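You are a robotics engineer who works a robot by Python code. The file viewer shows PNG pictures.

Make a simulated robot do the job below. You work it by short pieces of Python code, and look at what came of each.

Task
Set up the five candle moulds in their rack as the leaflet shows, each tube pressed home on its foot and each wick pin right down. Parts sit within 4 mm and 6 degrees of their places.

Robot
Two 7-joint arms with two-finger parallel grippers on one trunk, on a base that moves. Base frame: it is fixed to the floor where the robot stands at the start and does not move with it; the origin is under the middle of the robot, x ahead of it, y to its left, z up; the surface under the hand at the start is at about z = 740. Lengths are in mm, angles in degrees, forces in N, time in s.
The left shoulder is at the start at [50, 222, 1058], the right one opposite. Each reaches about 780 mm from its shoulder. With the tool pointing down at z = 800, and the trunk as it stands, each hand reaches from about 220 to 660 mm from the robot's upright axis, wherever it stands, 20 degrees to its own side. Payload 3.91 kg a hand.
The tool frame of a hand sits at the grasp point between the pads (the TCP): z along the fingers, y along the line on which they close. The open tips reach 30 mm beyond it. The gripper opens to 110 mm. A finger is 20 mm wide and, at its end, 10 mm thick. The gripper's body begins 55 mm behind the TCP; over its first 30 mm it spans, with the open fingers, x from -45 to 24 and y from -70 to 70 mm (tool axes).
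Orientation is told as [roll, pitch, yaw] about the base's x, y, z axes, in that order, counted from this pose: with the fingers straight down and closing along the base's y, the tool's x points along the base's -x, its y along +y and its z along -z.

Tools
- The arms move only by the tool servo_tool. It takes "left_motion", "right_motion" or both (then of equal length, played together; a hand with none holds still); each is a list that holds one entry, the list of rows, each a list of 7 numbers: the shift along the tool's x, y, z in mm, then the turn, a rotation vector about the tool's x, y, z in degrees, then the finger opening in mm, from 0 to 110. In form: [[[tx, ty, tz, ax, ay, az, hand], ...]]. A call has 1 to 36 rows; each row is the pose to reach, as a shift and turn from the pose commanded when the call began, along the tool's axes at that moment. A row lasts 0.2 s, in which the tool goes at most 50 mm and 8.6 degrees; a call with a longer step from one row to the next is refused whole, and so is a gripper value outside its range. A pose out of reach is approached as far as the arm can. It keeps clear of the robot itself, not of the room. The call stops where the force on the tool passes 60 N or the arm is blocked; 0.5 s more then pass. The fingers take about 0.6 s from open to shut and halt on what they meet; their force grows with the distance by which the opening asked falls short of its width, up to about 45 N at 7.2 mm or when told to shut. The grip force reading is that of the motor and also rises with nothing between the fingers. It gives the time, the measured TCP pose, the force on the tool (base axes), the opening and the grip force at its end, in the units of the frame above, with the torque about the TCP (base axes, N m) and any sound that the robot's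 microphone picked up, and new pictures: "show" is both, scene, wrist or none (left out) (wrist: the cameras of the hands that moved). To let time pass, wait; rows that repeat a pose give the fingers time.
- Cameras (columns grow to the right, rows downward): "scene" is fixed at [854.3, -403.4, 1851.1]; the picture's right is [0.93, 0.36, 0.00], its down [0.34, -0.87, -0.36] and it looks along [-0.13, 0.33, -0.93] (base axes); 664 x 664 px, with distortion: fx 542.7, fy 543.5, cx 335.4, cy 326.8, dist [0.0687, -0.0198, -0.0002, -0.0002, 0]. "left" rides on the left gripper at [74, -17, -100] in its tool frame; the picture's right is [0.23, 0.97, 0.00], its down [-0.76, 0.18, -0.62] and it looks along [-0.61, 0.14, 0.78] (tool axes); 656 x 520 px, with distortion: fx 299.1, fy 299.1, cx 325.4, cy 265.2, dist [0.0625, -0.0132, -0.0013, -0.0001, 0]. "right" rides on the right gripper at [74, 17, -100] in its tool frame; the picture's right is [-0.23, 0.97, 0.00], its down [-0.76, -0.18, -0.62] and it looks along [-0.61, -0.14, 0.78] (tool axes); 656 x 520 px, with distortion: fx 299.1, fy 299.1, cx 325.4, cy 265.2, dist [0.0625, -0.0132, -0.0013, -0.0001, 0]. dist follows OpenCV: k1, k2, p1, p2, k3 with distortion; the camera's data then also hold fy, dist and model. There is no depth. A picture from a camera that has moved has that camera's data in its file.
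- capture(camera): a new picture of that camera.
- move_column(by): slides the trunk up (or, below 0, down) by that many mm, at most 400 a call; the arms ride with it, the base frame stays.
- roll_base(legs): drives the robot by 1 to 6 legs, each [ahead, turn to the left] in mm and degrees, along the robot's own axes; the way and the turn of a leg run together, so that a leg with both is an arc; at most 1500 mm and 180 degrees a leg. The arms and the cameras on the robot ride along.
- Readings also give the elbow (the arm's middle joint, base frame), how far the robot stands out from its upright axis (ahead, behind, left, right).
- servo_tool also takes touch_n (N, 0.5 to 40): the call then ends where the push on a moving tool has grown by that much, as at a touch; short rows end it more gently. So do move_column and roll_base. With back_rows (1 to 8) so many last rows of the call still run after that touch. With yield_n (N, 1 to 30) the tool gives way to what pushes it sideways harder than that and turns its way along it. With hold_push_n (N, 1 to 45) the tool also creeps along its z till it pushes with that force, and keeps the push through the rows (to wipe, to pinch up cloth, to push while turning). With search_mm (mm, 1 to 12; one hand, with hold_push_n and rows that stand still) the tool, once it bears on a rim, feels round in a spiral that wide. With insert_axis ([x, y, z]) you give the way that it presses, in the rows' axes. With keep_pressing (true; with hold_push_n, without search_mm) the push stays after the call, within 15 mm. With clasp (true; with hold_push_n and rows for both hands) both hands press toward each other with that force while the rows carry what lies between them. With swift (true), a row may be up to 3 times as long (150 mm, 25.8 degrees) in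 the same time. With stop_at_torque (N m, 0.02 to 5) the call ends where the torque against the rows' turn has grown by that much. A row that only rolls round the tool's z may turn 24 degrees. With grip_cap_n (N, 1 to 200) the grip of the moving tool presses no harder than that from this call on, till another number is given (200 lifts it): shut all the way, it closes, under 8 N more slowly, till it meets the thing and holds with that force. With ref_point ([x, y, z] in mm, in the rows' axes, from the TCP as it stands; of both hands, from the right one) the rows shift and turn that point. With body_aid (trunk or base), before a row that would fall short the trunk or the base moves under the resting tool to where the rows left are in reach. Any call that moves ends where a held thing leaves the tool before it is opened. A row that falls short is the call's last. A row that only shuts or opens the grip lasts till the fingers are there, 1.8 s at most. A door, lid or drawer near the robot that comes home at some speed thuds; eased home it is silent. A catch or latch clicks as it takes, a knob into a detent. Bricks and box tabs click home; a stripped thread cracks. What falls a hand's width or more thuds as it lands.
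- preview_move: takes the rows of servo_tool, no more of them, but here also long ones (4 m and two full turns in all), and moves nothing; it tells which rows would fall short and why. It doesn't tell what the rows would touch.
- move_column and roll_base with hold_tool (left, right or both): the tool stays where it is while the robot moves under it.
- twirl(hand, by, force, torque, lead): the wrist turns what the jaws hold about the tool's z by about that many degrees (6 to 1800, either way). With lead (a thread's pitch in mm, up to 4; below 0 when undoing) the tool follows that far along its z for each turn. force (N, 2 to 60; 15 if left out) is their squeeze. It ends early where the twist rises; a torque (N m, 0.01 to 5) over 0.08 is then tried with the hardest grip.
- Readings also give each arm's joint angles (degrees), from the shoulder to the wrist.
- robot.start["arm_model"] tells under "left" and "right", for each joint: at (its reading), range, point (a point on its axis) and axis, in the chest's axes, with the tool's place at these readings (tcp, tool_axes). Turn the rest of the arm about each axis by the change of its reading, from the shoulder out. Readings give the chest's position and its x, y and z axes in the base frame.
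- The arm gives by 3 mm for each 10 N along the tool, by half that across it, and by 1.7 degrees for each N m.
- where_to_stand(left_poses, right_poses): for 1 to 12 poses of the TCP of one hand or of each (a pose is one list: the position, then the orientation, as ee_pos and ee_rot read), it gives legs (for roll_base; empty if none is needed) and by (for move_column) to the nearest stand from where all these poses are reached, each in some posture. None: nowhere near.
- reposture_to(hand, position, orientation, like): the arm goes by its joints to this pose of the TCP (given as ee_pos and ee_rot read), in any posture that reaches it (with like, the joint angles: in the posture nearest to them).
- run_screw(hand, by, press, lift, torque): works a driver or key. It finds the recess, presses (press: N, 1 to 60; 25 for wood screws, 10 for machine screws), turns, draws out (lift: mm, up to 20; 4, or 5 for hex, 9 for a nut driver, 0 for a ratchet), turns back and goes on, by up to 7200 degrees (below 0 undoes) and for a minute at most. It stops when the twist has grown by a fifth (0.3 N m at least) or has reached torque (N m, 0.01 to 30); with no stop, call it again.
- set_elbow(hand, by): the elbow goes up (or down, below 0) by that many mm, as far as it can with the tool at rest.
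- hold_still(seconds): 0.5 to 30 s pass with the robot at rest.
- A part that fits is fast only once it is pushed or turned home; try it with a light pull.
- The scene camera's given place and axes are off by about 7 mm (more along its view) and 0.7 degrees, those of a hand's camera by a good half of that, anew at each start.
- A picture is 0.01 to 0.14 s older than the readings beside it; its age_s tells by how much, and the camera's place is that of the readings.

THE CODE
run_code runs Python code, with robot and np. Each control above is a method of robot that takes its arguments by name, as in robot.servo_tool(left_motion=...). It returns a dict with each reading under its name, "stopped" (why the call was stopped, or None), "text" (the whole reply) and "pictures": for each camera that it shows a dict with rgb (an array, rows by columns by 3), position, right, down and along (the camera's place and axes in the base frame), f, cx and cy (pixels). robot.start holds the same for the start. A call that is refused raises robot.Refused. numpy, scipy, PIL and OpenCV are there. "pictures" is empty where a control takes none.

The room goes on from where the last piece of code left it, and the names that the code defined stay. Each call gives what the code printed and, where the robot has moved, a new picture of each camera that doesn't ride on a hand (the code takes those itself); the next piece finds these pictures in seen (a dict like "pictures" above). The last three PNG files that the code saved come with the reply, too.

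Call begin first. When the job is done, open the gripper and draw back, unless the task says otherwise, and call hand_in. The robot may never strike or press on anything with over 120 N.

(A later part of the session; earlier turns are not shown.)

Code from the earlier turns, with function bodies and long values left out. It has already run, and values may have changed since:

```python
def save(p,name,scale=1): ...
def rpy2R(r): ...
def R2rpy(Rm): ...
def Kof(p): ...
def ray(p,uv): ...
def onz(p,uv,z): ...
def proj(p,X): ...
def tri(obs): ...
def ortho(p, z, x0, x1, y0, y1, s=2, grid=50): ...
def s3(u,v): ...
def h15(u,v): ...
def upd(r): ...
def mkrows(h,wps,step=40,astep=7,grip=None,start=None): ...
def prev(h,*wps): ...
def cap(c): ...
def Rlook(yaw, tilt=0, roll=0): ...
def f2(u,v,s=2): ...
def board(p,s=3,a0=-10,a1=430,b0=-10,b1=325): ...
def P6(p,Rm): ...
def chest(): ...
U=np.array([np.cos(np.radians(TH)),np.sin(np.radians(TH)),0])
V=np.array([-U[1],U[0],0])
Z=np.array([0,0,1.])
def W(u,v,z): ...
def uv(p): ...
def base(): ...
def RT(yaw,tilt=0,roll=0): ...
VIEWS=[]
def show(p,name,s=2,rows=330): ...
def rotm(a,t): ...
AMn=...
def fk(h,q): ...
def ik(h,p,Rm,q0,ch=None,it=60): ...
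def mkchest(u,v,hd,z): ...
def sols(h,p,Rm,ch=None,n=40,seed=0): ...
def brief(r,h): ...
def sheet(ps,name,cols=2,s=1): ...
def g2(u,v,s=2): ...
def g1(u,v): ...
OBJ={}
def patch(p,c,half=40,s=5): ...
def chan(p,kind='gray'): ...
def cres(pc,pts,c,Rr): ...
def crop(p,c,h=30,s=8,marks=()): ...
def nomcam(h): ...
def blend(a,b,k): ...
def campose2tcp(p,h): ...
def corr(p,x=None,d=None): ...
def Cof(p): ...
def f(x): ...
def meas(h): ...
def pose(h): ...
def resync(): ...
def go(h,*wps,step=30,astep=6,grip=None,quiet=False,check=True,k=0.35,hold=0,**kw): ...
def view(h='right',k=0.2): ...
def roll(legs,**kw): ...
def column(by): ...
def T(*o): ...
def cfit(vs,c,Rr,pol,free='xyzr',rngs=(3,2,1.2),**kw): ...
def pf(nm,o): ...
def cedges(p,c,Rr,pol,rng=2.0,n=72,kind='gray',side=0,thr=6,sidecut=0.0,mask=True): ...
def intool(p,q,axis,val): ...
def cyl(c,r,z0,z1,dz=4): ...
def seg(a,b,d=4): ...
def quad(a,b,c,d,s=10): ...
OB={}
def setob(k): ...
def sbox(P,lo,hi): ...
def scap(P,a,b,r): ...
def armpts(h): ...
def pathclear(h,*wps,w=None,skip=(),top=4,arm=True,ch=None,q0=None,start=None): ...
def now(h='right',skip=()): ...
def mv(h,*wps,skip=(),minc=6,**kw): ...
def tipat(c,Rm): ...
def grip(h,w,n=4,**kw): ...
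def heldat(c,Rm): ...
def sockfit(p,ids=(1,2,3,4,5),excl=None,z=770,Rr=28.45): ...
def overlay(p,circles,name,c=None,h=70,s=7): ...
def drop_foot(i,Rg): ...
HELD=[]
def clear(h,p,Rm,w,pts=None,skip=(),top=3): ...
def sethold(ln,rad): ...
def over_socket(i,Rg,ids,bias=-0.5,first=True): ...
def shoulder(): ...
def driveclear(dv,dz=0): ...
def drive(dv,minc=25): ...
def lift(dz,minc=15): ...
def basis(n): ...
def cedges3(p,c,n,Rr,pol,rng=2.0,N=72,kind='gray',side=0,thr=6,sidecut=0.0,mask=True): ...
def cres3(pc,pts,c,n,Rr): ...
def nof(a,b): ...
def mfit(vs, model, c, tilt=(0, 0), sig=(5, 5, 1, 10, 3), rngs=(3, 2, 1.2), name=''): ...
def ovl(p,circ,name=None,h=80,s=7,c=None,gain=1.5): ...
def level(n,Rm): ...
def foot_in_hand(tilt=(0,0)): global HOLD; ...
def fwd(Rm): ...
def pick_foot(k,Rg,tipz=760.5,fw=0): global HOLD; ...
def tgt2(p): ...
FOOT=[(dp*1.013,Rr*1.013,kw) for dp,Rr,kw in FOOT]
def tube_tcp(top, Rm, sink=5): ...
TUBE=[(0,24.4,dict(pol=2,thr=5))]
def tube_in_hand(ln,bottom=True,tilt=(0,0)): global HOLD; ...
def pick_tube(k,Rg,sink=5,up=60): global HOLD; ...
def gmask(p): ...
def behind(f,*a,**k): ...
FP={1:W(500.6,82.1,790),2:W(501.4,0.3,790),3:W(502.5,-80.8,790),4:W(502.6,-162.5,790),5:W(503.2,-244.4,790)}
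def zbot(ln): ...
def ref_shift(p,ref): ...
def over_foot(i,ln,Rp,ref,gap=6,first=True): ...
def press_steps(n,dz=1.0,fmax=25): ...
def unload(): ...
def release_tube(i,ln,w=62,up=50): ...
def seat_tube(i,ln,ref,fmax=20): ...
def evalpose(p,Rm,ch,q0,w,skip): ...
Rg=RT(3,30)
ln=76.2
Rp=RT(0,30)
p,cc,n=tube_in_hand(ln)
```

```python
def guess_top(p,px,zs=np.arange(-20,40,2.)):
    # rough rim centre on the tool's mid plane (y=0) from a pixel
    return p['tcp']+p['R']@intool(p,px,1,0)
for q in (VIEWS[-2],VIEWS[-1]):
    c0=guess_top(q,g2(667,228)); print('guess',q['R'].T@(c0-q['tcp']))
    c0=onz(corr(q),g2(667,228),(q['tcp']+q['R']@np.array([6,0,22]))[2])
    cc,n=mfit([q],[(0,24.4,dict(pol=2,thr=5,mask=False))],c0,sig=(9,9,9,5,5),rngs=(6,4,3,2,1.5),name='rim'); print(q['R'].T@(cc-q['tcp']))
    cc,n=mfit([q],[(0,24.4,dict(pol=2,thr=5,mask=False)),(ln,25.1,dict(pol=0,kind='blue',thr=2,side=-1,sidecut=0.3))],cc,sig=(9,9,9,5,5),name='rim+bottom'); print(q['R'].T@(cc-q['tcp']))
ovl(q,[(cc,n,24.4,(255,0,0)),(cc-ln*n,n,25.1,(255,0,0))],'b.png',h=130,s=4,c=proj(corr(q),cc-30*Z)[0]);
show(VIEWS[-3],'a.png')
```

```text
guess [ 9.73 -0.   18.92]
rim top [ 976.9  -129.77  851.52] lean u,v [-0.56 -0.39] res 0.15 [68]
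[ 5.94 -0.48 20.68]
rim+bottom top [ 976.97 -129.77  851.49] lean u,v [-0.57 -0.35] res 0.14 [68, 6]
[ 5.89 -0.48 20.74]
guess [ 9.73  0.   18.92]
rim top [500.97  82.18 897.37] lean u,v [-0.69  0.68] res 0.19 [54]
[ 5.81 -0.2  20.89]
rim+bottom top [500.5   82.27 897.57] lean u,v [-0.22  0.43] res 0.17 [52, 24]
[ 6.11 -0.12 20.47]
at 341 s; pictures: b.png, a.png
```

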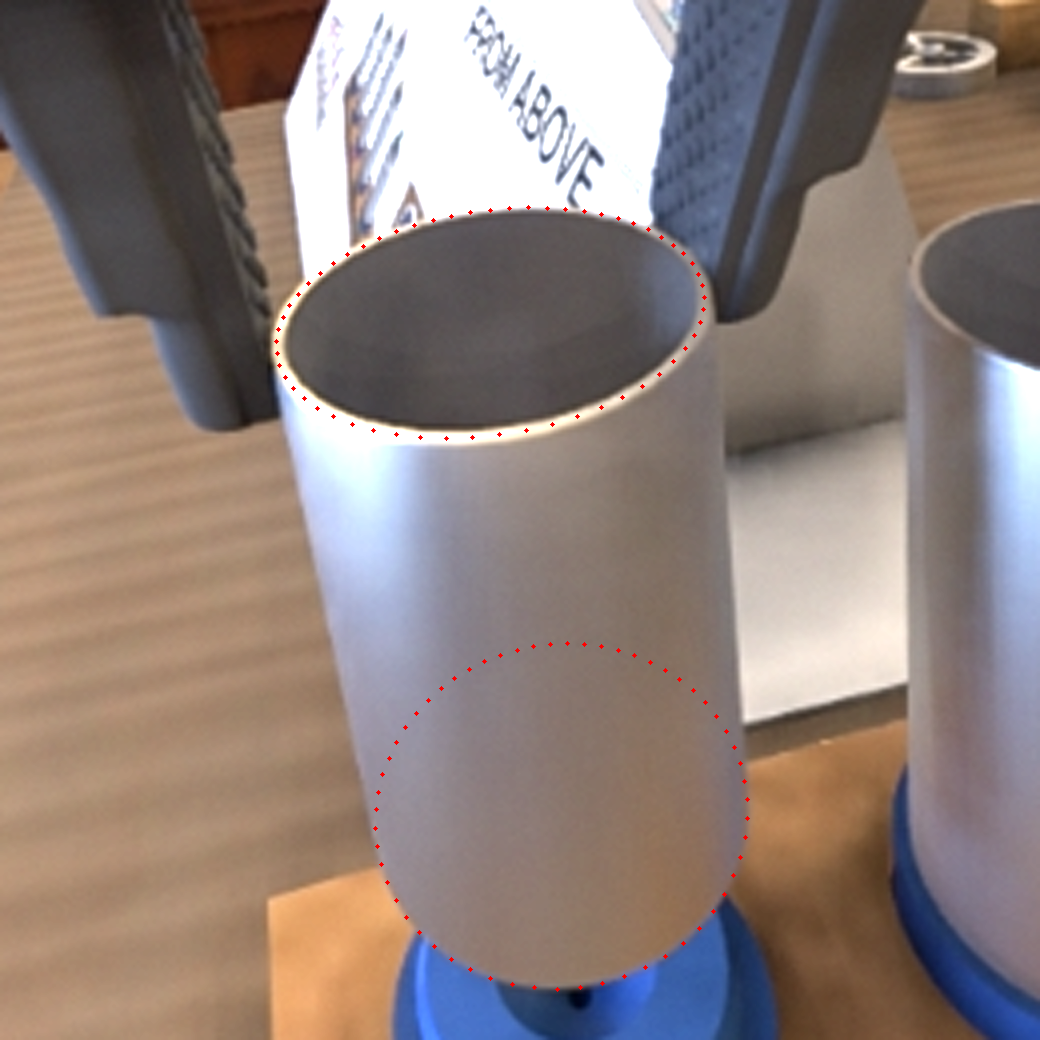

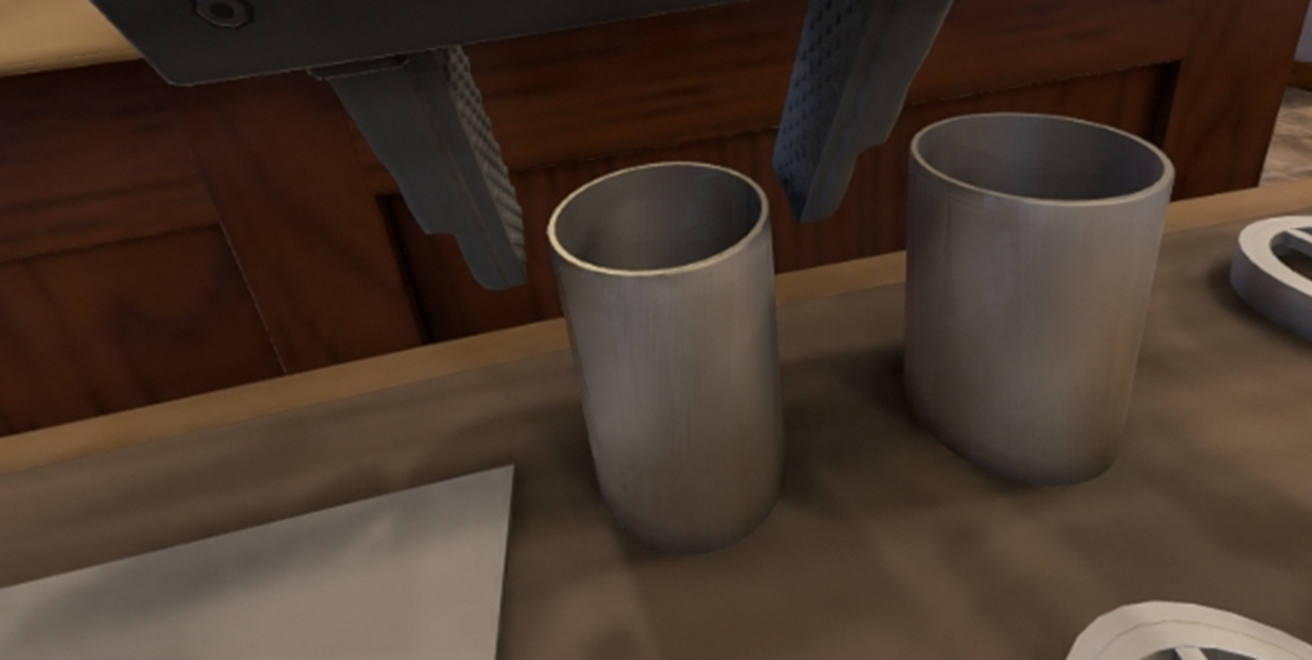

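```python
HOLD=q['R'].T@(cc-q['tcp']); sethold(ln,25.4)
TUBEH=[(0,24.4,dict(pol=2,thr=5,mask=False))]
_mfit=mfit
def mfit(vs,model,c,minpts=25,**kw):
    import io,contextlib
    b=io.StringIO()
    with contextlib.redirect_stdout(b): o=_mfit(vs,model,c,**kw)
    t=b.getvalue(); print(t,end=''); npts=sum(eval(t[t.rindex('['):]))
    if npts<minpts: raise RuntimeError('fit lost: %d points'%npts)
    return o
def tube_in_hand(ln,bottom=True,tilt=(0,0)):
    global HOLD
    p=view(); m=TUBEH+([(ln,25.1,dict(pol=0,kind='blue',thr=2,side=-1,sidecut=0.3))] if bottom else [])
    cc,n=mfit([p],m,p['tcp']+p['R']@HOLD,tilt=tilt,sig=(5,5,2,3,2),name='held tube',minpts=35); HOLD=p['R'].T@(cc-p['tcp']); return p,cc,n
f1=behind(mfit,[q],FOOT,FP[1],sig=(5,5,1,.1,.1),name='foot 1')[0]; t2=behind(mfit,[q],TUBE,OBJ['Ts2'],sig=(5,5,1,.1,.1),name='tube 2')[0]
T2REL=t2-f1
def ref1(p): return behind(mfit,[p],TUBE,FP[1]+T2REL,sig=(5,5,1,.1,.1),name='ref tube 2')[0]-T2REL-FP[1]
p=over_foot(1,ln,Rp,ref1); now(); show(p,'a.png')
p0,R1=pose('right')
r=go('right',(p0+[0,0,780-zbot(ln)],R1),step=2,touch_n=4); print('bottom z',zbot(ln))
p,cc,n=tube_in_hand(ln); s=ref1(p); print('bottom rel foot top',uv(cc-ln*n-FP[1]-s)); show(p,'b.png')
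```

```text
foot 1 top [500.89  82.55 790.27] lean u,v [0. 0.] res 0.03 [23, 32]
tube 2 top [501.21   1.01 881.63] lean u,v [-0.71  0.  ] res 0.2 [54]
clear [(19, 'Ts2', 'finger', '2/2'), (21, 'Ts2', 'tip', '2/2'), (26, 'rack', 'held', '2/2'), (31, 'Ts2', 'held', '2/2')]  ('elb', array([ 512., -175., 1129.]))
held tube top [500.96  82.44 871.86] lean u,v [-0.27  0.49] res 0.18 [57, 24]
ref tube 2 top [501.42   0.53 881.38] lean u,v [-0.    0.01] res 0.2 [20]
Traceback (most recent call last):
  File "code61", line 11, in over_foot
    e=FP[i]+ref(p)-b; print('err',uv(e))
            ~~~^^^
  File "code72", line 18, in ref1
    def ref1(p): return behind(mfit,[p],TUBE,FP[1]+T2REL,sig=(5,5,1,.1,.1),name='ref tube 2')[0]-T2REL-FP[1]
                        ~~~~~~^^^^^^^^^^^^^^^^^^^^^^^^^^^^^^^^^^^^^^^^^^^^^^^^^^^^^^^^^^^^^^^
  File "code59", line 13, in behind
    try: return f(*a,**k)
                ~^^^^^^^^
  File "code72", line 10, in mfit
    if npts<minpts: raise RuntimeError('fit lost: %d points'%npts)
                    ^^^^^^^^^^^^^^^^^^^^^^^^^^^^^^^^^^^^^^^^^^^^^^
RuntimeError: fit lost: 20 points
at 342 s; pictures: scene
```

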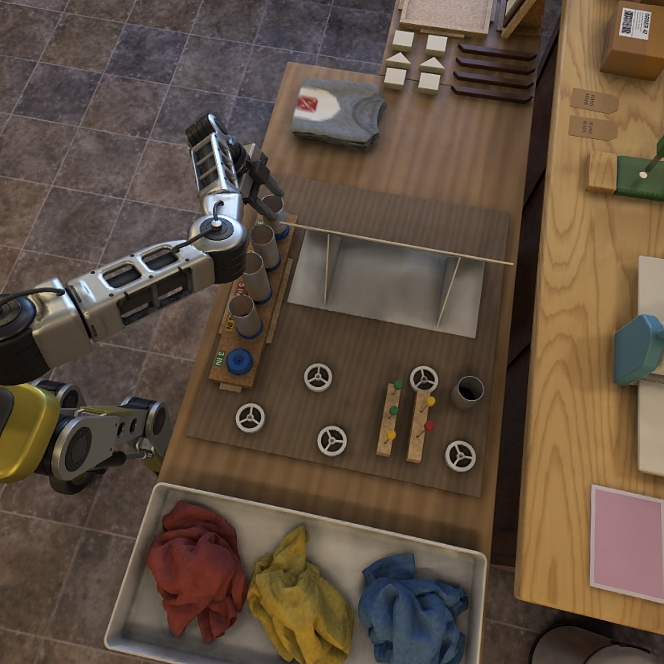

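```python
p=VIEWS[-1]
def ref1(p): return mfit([p],TUBEH,FP[1]+T2REL,sig=(5,5,1,.1,.1),name='ref tube 2')[0]-T2REL-FP[1]
s=ref1(p); cc=p['tcp']+p['R']@HOLD; f=FP[1]+s; print(uv(f),uv(cc))
ovl(p,[(f,Z,21.7,(255,0,0)),(f-10.3*Z,Z,27.65,(255,0,0)),(f-20*Z,Z,28.45,(0,255,0)),(cc-ln*Z,Z,25.1,(255,255,0))],'b.png',h=60,s=8);
show(p,'a.png')
```

```text
ref tube 2 top [500.44   1.66 882.03] lean u,v [-0.01 -0.01] res 0.24 [37]
[500.12  83.19 790.67] [500.96  82.44 871.86]
at 342 s; pictures: b.png, a.png
```

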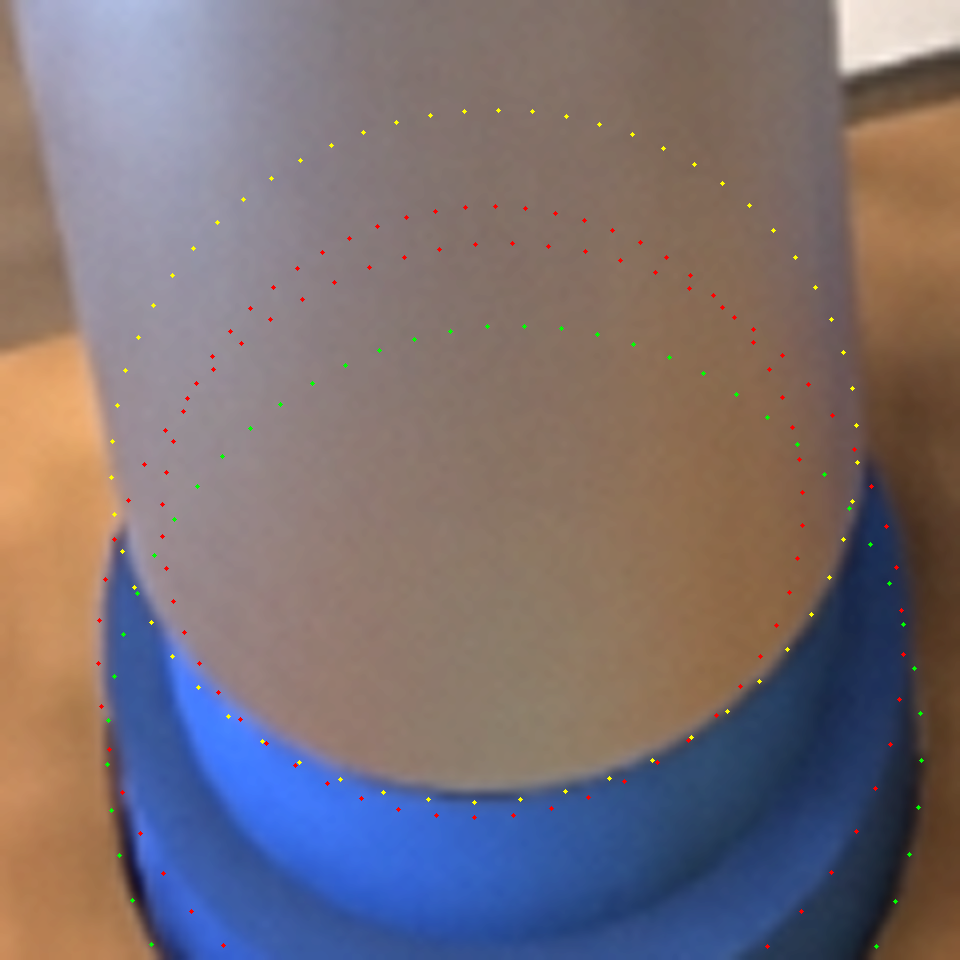

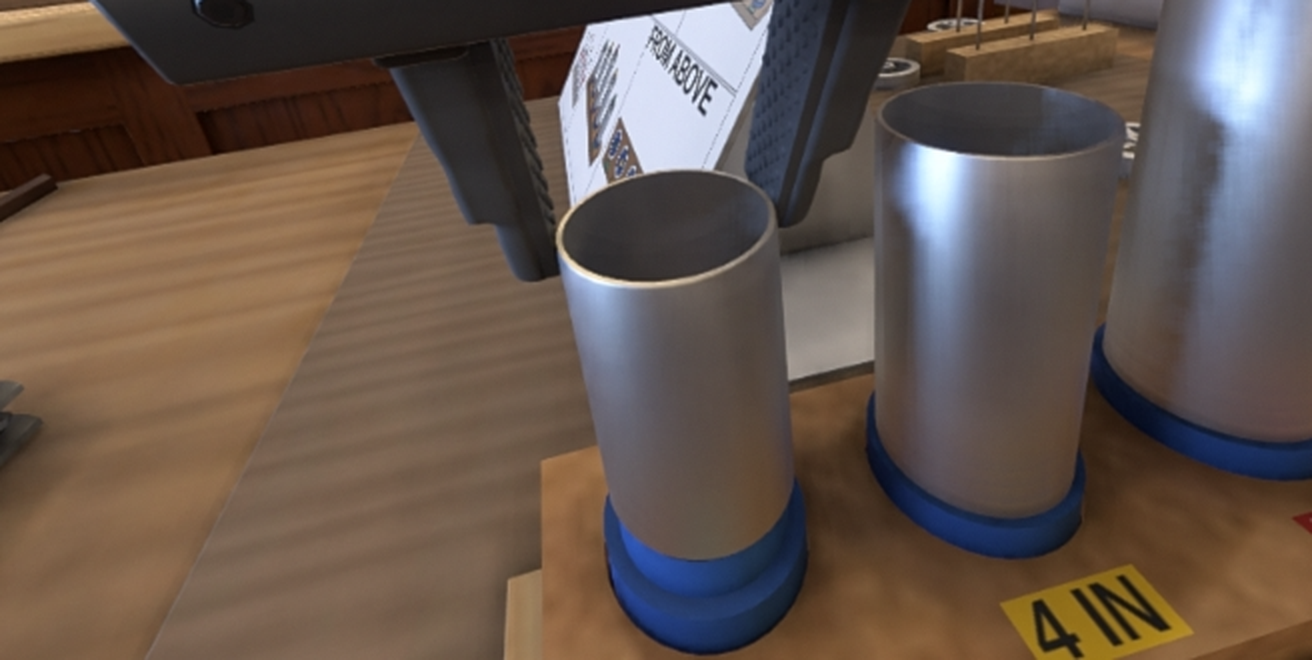

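```python
p0,R1=pose('right'); go('right',(p0-0.8*U+0.9*V,R1),quiet=True)
p0,R1=pose('right')
r=go('right',(p0+[0,0,780-zbot(ln)],R1),step=2,touch_n=4); print('bottom z',zbot(ln))
p=view(); show(p,'b.png')
```

```text
right t 344.6 uvz [496.44  82.06 878.1 ] rot [0.1, -30.2, 9.7] F [-0.8 -0.2 -1. ] T [0.01, 0.0, 0.0] w 49.9 gf 44.4 elb [ 508. -172. 1123.] q [  67.   41.  -84.   67. -129.   89.  -60.] stop: None
bottom z 780.4368607971578
at 345 s; pictures: scene, b.png
```

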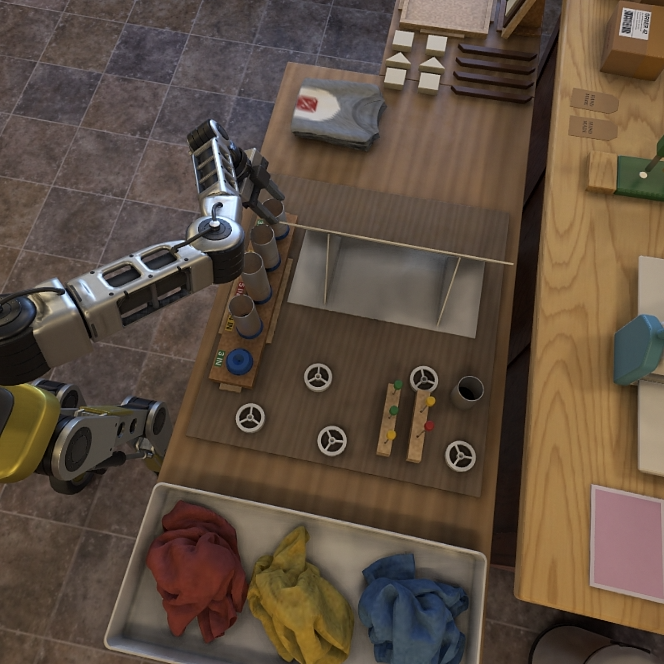

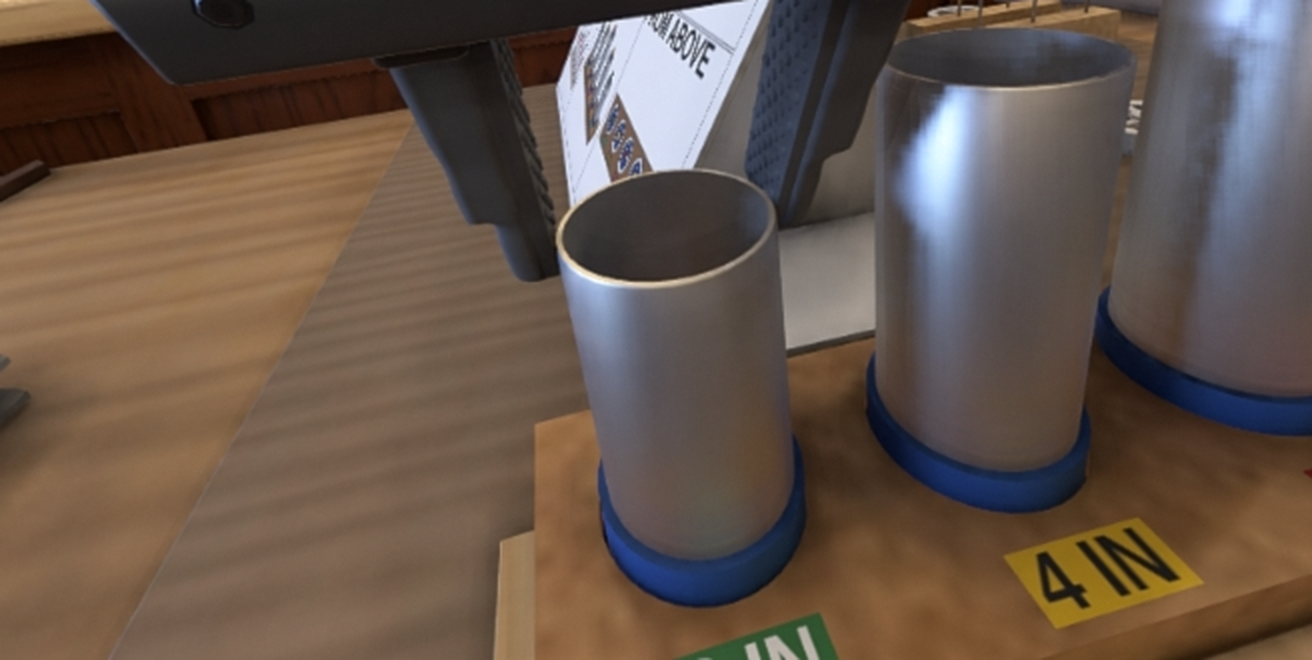

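```python
r=press_steps(6,1.0,7)
unload(); grip('right',60,n=3)
p=view(); cc,n=mfit([p],TUBEH,p['tcp']+p['R']@HOLD,sig=(5,5,2,3,3),name='tube 1')
HELD.clear()
r=mv('right',(tube_tcp(cc,Rp,2),Rp),step=5,touch_n=5,skip=('Fs1',))
grip('right',0,grip_cap_n=15,n=2); grip('right',0,grip_cap_n=200,n=2)
HOLD=pose('right')[1].T@(cc-pose('right')[0])
r=press_steps(10,1.5,20)
p,cc,n=tube_in_hand(ln); show(p,'a.png')
p=release_tube(1,ln,w=60,up=55); show(p,'b.png'); mfit([p],TUBEH,OBJ['Ts2'],sig=(5,5,3,3,3),name='tube 2')
```

```text
0 z 877.7 F [ 0.7 -0.1  1.6] None ['heard: snap']
1 z 877.7 F [ 0.9 -0.5  4.9] None []
2 z 877.6 F [1.5 0.  6.8] None []
3 z 877.6 F [ 0.5 -0.9  7.7] None []
unload F [ 2.  -0.2  4.8]
unload F [ 1.5 -0.1  2.9]
unload F [ 0.9  0.4 -0.3]
right t 351.1 uvz [495.06  83.51 876.6 ] rot [-0.1, -30.0, 9.4] F [ 0.6 -0.2  0.2] T [0.0, -0.02, -0.04] w 59.8 gf 0.1 elb [ 506. -170. 1124.] q [  67.   41.  -84.   66. -128.   89.  -60.] stop: None
tube 1 top [502.59  81.79 856.31] lean u,v [-0.33  0.13] res 0.14 [60]
clear [(11, 'Ts2', 'finger', '2/2'), (16, 'Ts2', 'tip', '2/2'), (26, 'Ts2', 'body', '2/2'), (38, 'Fs2', 'tip', '2/2')]  ('elb', array([ 501., -173., 1113.]))
right t 352.5 uvz [496.66  83.95 853.6 ] rot [-0.1, -30.0, 9.4] F [ 0.9 -0.6 -0.8] T [0.0, -0.01, 0.0] w 59.8 gf 0.1 elb [ 497. -172. 1112.] q [  65.   39.  -85.   63. -129.   86.  -60.] stop: None
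right t 353.7 uvz [496.46  83.98 853.5 ] rot [-0.3, -30.0, 9.8] F [-0.3  0.8 -0.2] T [-0.01, 0.02, -0.01] w 50.9 gf 12.0 elb [ 499. -174. 1114.] q [  65.   40.  -85.   63. -129.   86.  -60.] stop: None
right t 354.2 uvz [496.46  83.98 853.5 ] rot [-0.3, -30.0, 9.8] F [-0.1  0.5  0.1] T [-0.03, -0.03, -0.01] w 50.4 gf 43.7 elb [ 499. -174. 1114.] q [  65.   40.  -85.   63. -129.   86.  -60.] stop: None
0 z 853.5 F [-0.5 -0.9  4. ] None []
1 z 853.4 F [ 1.  -1.2  7.5] None []
2 z 853.4 F [ 0.6 -1.8  7.9] None []
3 z 853.8 F [ 0.5 -1.9 11.8] None []
4 z 853.8 F [ 0.4 -2.4 13.6] None []
5 z 853.8 F [ 1.3 -3.4 18.2] None []
6 z 853.7 F [ 0.8 -4.5 20.1] None []
held tube top [500.39  83.91 856.23] lean u,v [ 0.1  -0.03] res 0.24 [49, 24]
unload F [0.4 0.6 9.2]
unload F [0.  1.8 3. ]
unload F [-0.2  1.9  2.2]
unload F [1.4 1.1 3.6]
unload F [-1.   0.4  0.4]
right t 364.8 uvz [495.09  83.71 853.9 ] rot [0.0, -30.0, 9.7] F [-0.6 -0.3  0.2] T [0.0, 0.01, 0.0] w 60.6 gf 0.0 elb [ 496. -170. 1111.] q [  65.   39.  -85.   63. -129.   86.  -60.] stop: None
tube 1 top [500.96  83.33 855.81] lean u,v [0.12 0.11] res 0.11 [61]
tube 2 top [500.12   2.46 882.26] lean u,v [-0.25  0.7 ] res 0.17 [33]
at 366 s; pictures: scene, a.png, b.png
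```

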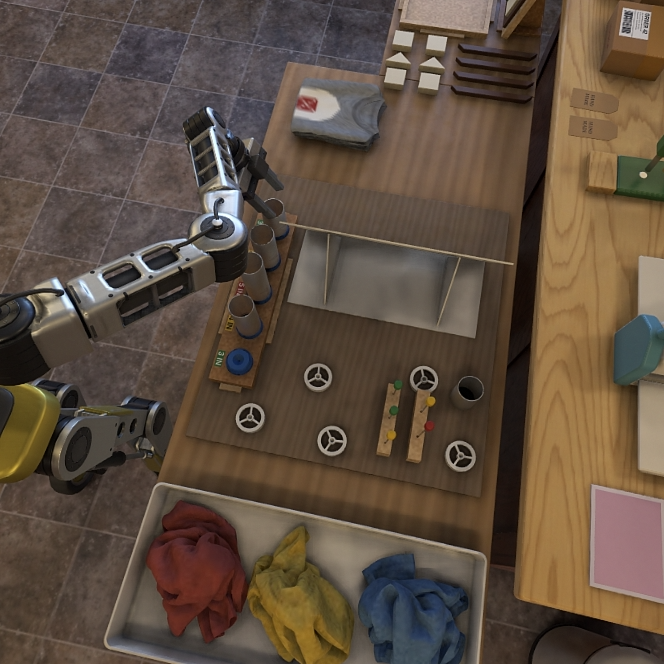

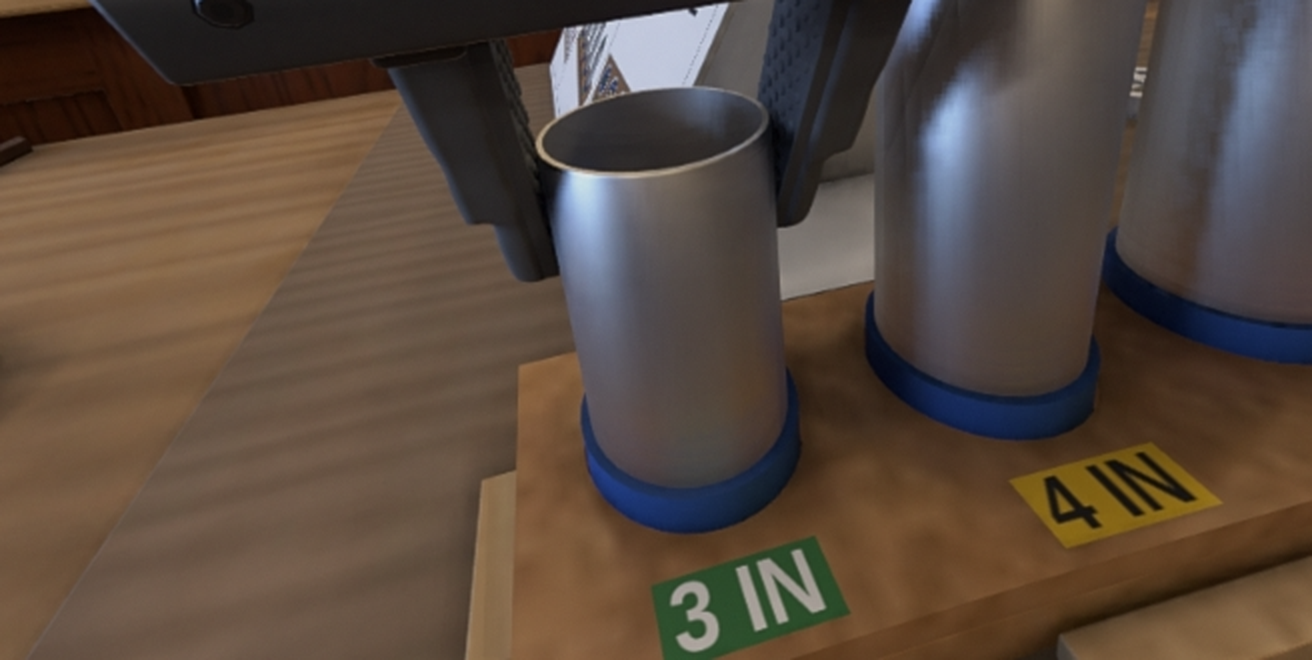

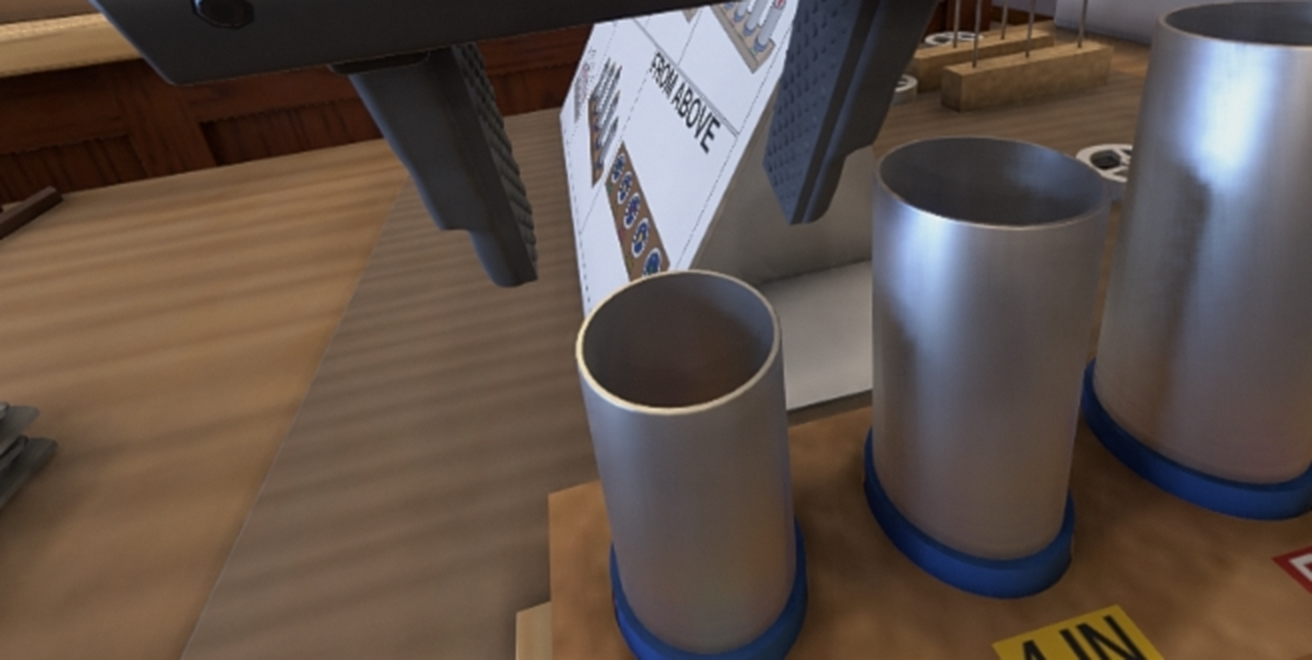

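```python
def go2(h,*wps,**kw):
    # split a long path into calls of at most 36 rows
    cur=[]
    for w in wps:
        if cur and len(mkrows(h,cur+[w],kw.get('step',30),kw.get('astep',6)))>34: mv(h,*cur,**kw); cur=[]
        cur.append(w)
    return mv(h,*cur,**kw)
r=go2('right',(W(485,80,1000),Rp),(W(485,-100,1010),Rp),(W(560,-180,1010),Rp),(W(680,-330,1010),Rp),grip=66)
r=drive(155)
Rg=RT(-28,32)
r=mv('right',(W(800,-175,1020),RT(-10,32)))
r=lift(-105); now()
r=mv('right',(W(900,-170,915),RT(-15,32)),(W(960,-195,890),RT(-22,32)),(tube_tcp(OBJ['TE'],Rg)+[0,0,50],Rg),step=20); now()
p=view(); show(p,'a.png'); OBJ['TE']=mfit([p],TUBE,OBJ['TE'],sig=(5,5,2,1,1),name='TE')[0]
pathclear('right',(tube_tcp(OBJ['TE'],Rg,2),Rg),skip=('TE',))
```

```text
clear [(17, 'Ts2', 'tip', '1/41'), (35, 'Ts2', 'finger', '1/41'), (36, 'Ts1', 'tip', '1/41'), (44, 'board', 'tip', '1/41')]  ('elb', array([ 537., -591., 1289.]))
right t 371.0 uvz [ 679.47 -331.25 1011.4 ] rot [-0.1, -29.9, 9.7] F [ 0.5 -0.7 -0.3] T [0.0, -0.02, 0.0] w 66.7 gf 0.0 elb [ 537. -590. 1293.] q [  67.  140.  -92.  134. -122.   66.  -82.] stop: None
drive clear 78 ('board', 'body')
base u,v,head [ 105.5 -291.    90.5] chest [ 104.48 -291.91 1213.1 ] None [373.0, 293.0, 553.0, 598.0]
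   > stops so far: 2
shoulder [ 326.01 -239.88 1213.08]
clear [(74, 'board', 'body', '9/9'), (79, 'board', 'finger', '9/9'), (80, 'board', 'cam', '9/9'), (86, 'board', 'tip', '9/9')]  ('elb', array([ 571., -396., 1280.]))
right t 374.2 uvz [ 799.47 -174.67 1020.9 ] rot [0.0, -32.1, -0.4] F [ 0.6  0.5 -0.4] T [0.0, 0.03, 0.02] w 66.7 gf 0.1 elb [ 572. -393. 1280.] q [  67.  129.  -90.  106. -115.   65.  -91.] stop: None
drive clear 36 ('Pg1', 'tip')
chest [ 104.24 -290.96 1108.1 ] [-349.0, 133.0] None
shoulder [ 325.76 -238.93 1108.1 ]
now [(36, 'Pg1', 'tip'), (60, 'Pg1', 'finger'), (60, 'board', 'body'), (69, 'board', 'wrist')]
clear [(16, 'TE', 'tip', '15/15'), (27, 'Py2', 'body', '15/15'), (30, 'Pg1', 'tip', '2/15'), (33, 'Py2', 'finger', '15/15')]  ('elb', array([ 623., -271., 1114.]))
right t 379.3 uvz [ 968.43 -216.03  869.4 ] rot [0.5, -32.0, -18.5] F [ 0.1 -0.   0.1] T [0.0, -0.02, -0.01] w 66.7 gf 0.0 elb [ 623. -271. 1117.] q [  68.  101. -104.   41.  -90.   54. -112.] stop: None
now [(16, 'TE', 'tip'), (27, 'Py2', 'body'), (33, 'Py2', 'finger'), (38, 'TE', 'finger')]
TE top [ 973.05 -219.11  824.87] lean u,v [-0.24 -0.51] res 0.11 [65]
clear [(23, 'Py2', 'body', '4/4'), (32, 'Py2', 'finger', '3/4'), (40, 'bench', 'tip', '1/4'), (45, 'blk2', 'finger', '4/4')]  ('elb', array([ 623., -241., 1098.]))
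at 379 s; pictures: scene, a.png
```

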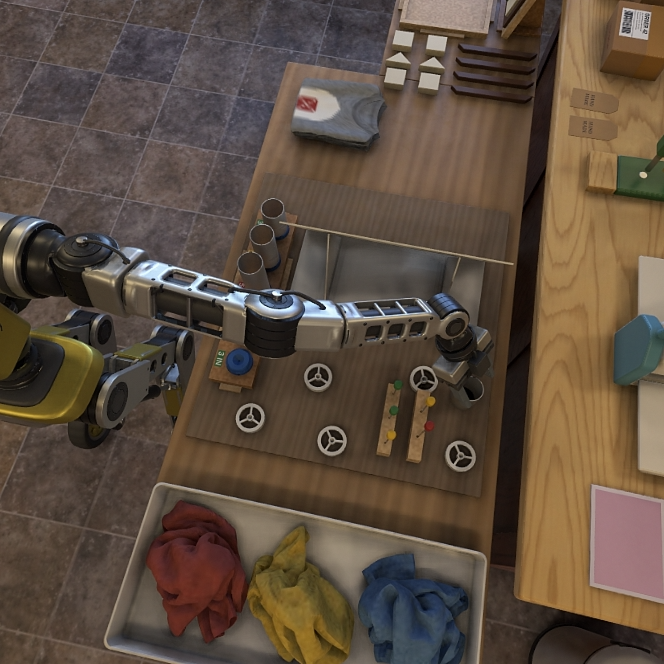

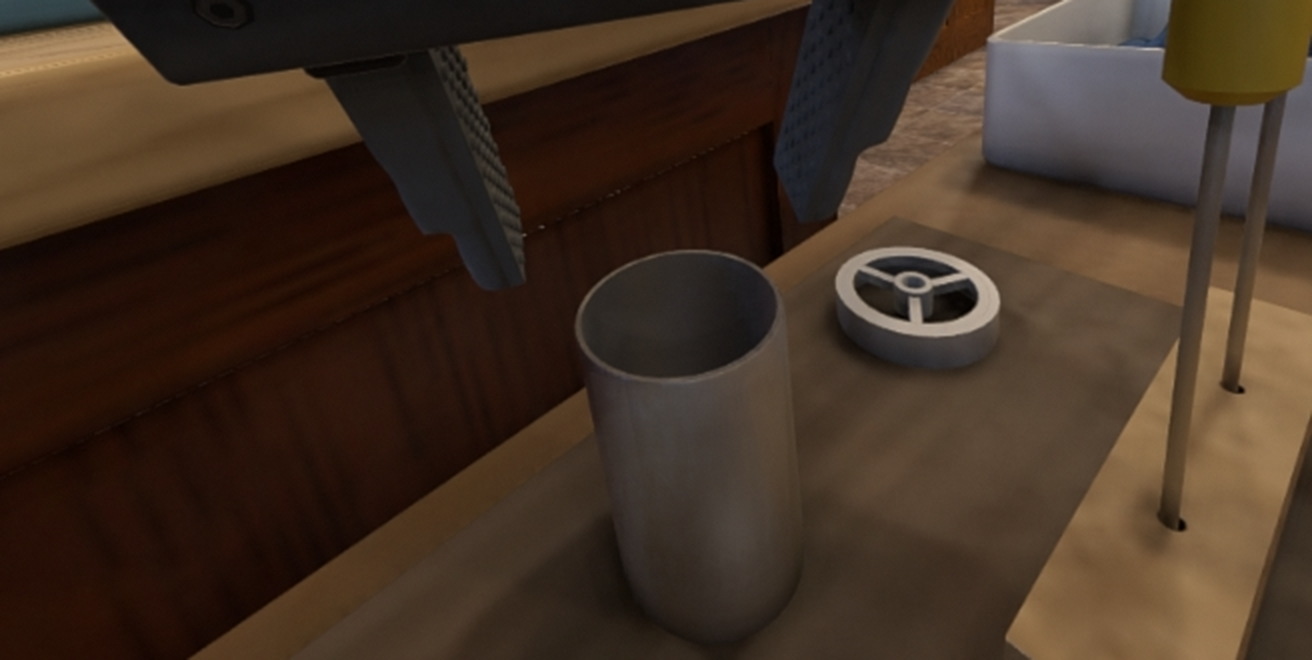

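```python
k='TE'
mv('right',(tube_tcp(OBJ[k],Rg,5)+[0,0,20],Rg),skip=(k,),step=12,touch_n=6,quiet=True)
p=view(); OBJ[k]=mfit([p],TUBEH,OBJ[k],sig=(5,5,1,1,1),name=k)[0]
r=mv('right',(tube_tcp(OBJ[k],Rg,5),Rg),skip=(k,),step=6,touch_n=6); assert not r['stopped']
r=grip('right',0,grip_cap_n=15,n=2); assert 46<r['right_width']<52
r=grip('right',0,grip_cap_n=200,n=3)
pg=pose('right'); HOLD=pg[1].T@(OBJ[k]-pg[0]); OB.pop(k); sethold(ln,25.4); print(HOLD)
p,cc,n=tube_in_hand(ln,bottom=False); print(HOLD)
for dz in (8,15,30):
    r=go('right',(pose('right')[0]+[0,0,dz],Rg),step=6); p,cc,n=tube_in_hand(ln,bottom=False); print(HOLD)
show(p,'a.png')
```

```text
clear [(23, 'Py2', 'body', '2/2'), (31, 'Py2', 'finger', '2/2'), (41, 'bench', 'tip', '1/2'), (49, 'bench', 'finger', '1/2')]  ('elb', array([ 623., -253., 1106.]))
TE top [ 973.75 -218.78  823.45] lean u,v [-0.11 -0.49] res 0.2 [69]
clear [(23, 'Py2', 'body', '1/2'), (32, 'Py2', 'finger', '1/2'), (40, 'bench', 'tip', '2/2'), (42, 'blk2', 'finger', '2/2')]  ('elb', array([ 623., -235., 1095.]))
right t 382.2 uvz [ 967.78 -215.72  818.3 ] rot [-0.2, -32.1, -18.1] F [ 0.1 -0.3  0.3] T [0.02, -0.02, 0.0] w 66.7 gf 0.1 elb [ 623. -237. 1096.] q [  65.   92. -123.   33.  -70.   45. -115.] stop: None
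right t 384.0 uvz [ 967.63 -216.    818.  ] rot [0.2, -32.1, -18.5] F [ 0.1 -0.2 -0.6] T [0.02, 0.03, -0.03] w 50.8 gf 13.0 elb [ 625. -241. 1096.] q [  65.   93. -122.   34.  -70.   44. -114.] stop: None
right t 384.7 uvz [ 967.63 -216.    818.  ] rot [0.2, -32.1, -18.5] F [-0.4 -0.   0.2] T [0.01, -0.03, 0.0] w 50.3 gf 44.4 elb [ 620. -239. 1094.] q [  65.   93. -122.   34.  -70.   44. -114.] stop: None
[-8.35  0.2  -0.94]
held tube top [ 974.07 -219.78  823.8 ] lean u,v [ 0.   -0.02] res 0.17 [51]
[-8.79 -0.35 -0.68]
right t 385.5 uvz [ 966.43 -217.11  826.1 ] rot [0.1, -32.1, -18.4] F [-0.8  0.5  0.3] T [0.01, 0.02, -0.02] w 50.3 gf 44.4 elb [ 627. -246. 1101.] q [  66.   95. -118.   36.  -76.   46. -112.] stop: None
held tube top [ 973.55 -220.26  831.66] lean u,v [ 0.09 -0.02] res 0.18 [51]
[-8.86 -0.35 -0.59]
right t 386.6 uvz [ 968.09 -216.88  842.  ] rot [-0.1, -31.7, -18.3] F [ 0.3 -0.1 -0.1] T [0.01, 0.03, -0.02] w 50.3 gf 43.8 elb [ 623. -255. 1106.] q [  66.   97. -113.   38.  -81.   49. -113.] stop: None
held tube top [ 974.3  -220.45  846.56] lean u,v [ 0.26 -0.01] res 0.18 [52]
[-9.04 -0.41 -0.36]
right t 388.1 uvz [ 967.92 -217.26  871.  ] rot [0.1, -32.1, -18.6] F [-0.6  0.6 -1. ] T [-0.01, -0.03, 0.01] w 50.3 gf 43.5 elb [ 624. -273. 1120.] q [  66.  101. -102.   42.  -90.   54. -112.] stop: None
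held tube top [ 974.4  -220.53  876.45] lean u,v [0.   0.01] res 0.19 [47]
[-9.04 -0.38 -0.36]
at 388 s; pictures: scene, a.png
```

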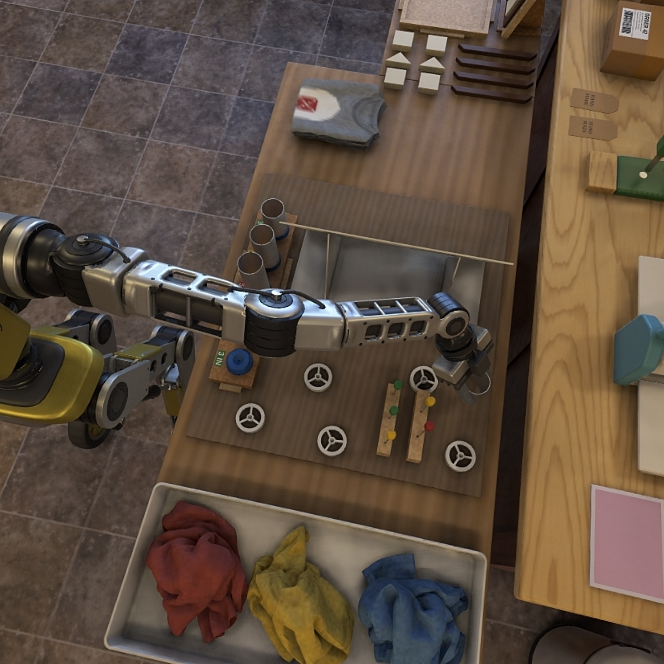

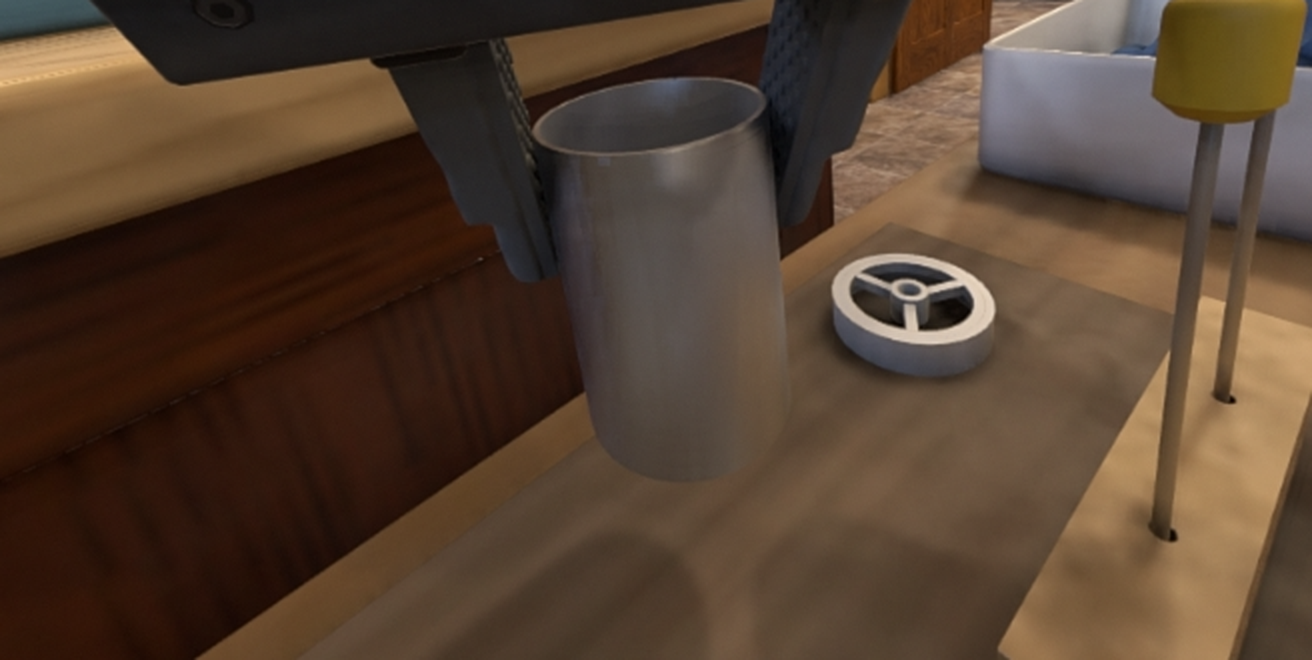

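```python
Rp=RT(0,32)
r=mv('right',(W(960,-190,890),RT(-20,32)),(W(900,-160,915),RT(-10,32)),(W(790,-165,915),RT(-5,32)),step=20)
r=lift(110)
r=mv('right',(W(690,-165,1020),Rp))
p,cc,n=tube_in_hand(ln,bottom=False); print(HOLD)
r=drive(-215)
r=go2('right',(W(600,-280,950),Rp),(heldat(FP[5]+[0,0,50+ln]-10*V,Rp),Rp),(heldat(FP[5]+[0,0,40+ln],Rp),Rp),step=20); now()
p,cc,n=tube_in_hand(ln); show(p,'b.png'); print(HOLD)
f5=behind(mfit,[p],FOOT,FP[5],sig=(5,5,1,.1,.1),name='foot 5')[0]; t4=behind(mfit,[p],TUBE,OBJ['Ts4'],sig=(5,5,1,.1,.1),name='tube 4')[0]
```

```text
clear [(35, 'Py2', 'body', '1/16'), (45, 'Py2', 'finger', '1/16'), (46, 'Pg1', 'tip', '13/16'), (46, 'board', 'body', '8/16')]  ('elb', array([ 568., -392., 1191.]))
right t 390.9 uvz [ 789.89 -164.74  915.3 ] rot [0.2, -31.9, 4.2] F [-0.6 -0.1 -0.9] T [-0.01, 0.0, -0.03] w 50.3 gf 44.2 elb [ 571. -394. 1185.] q [  63.  130.  -88.  108. -114.   61.  -92.] stop: None
drive clear 51 ('Pg1', 'tip')
chest [ 105.17 -291.42 1217.4 ] [-459.0, 23.0] None
shoulder [ 326.7  -239.39 1217.37]
clear [(70, 'board', 'body', '1/7'), (78, 'board', 'finger', '1/7'), (83, 'board', 'cam', '1/7'), (83, 'board', 'tip', '1/7')]  ('elb', array([ 546., -423., 1304.]))
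right t 394.1 uvz [ 689.26 -166.68 1021.3 ] rot [-0.3, -31.8, 9.8] F [ 0.4 -0.4 -1.6] T [-0.01, 0.05, 0.02] w 50.3 gf 44.6 elb [ 544. -421. 1309.] q [  64.  138.  -90.  132. -122.   65.  -80.] stop: None
held tube top [ 696.8  -166.03 1025.7 ] lean u,v [-0.95  0.18] res 0.24 [37]
[-8.9  -0.22 -0.72]
drive clear 73 ('board', 'body')
base u,v,head [ 104.4 -505.7   90.5] chest [ 105.77 -507.34 1216.6 ] None [372.0, 293.0, 553.0, 611.0]
   > stops so far: 2
shoulder [ 327.3  -455.31 1216.6 ]
clear [(21, 'Ts4', 'tip', '20/20'), (22, 'Ts4', 'finger', '20/20'), (31, 'Ts4', 'held', '20/20'), (40, 'Fs5', 'held', '20/20')]  ('elb', array([ 616., -390., 1178.]))
right t 400.1 uvz [ 497.94 -242.44  898.5 ] rot [-0.3, -31.8, 9.7] F [ 0.2  1.  -0.9] T [0.01, -0.02, 0.0] w 50.3 gf 44.1 elb [ 614. -390. 1176.] q [  58.   79.  -95.  133. -136.   97.  -28.] stop: None
now [(21, 'Ts4', 'tip'), (21, 'Ts4', 'finger'), (30, 'Ts4', 'held'), (39, 'Fs5', 'held')]
held tube top [ 502.65 -243.9   905.46] lean u,v [ 0.17 -0.11] res 0.19 [36, 24]
[-7.71 -0.39 -1.56]
foot 5 top [ 504.31 -244.7   790.92] lean u,v [ 0. -0.] res 0.05 [46, 32, 20]
tube 4 top [ 502.28 -163.43  883.09] lean u,v [-0.01  0.42] res 0.23 [59]
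at 400 s; pictures: scene, b.png
```

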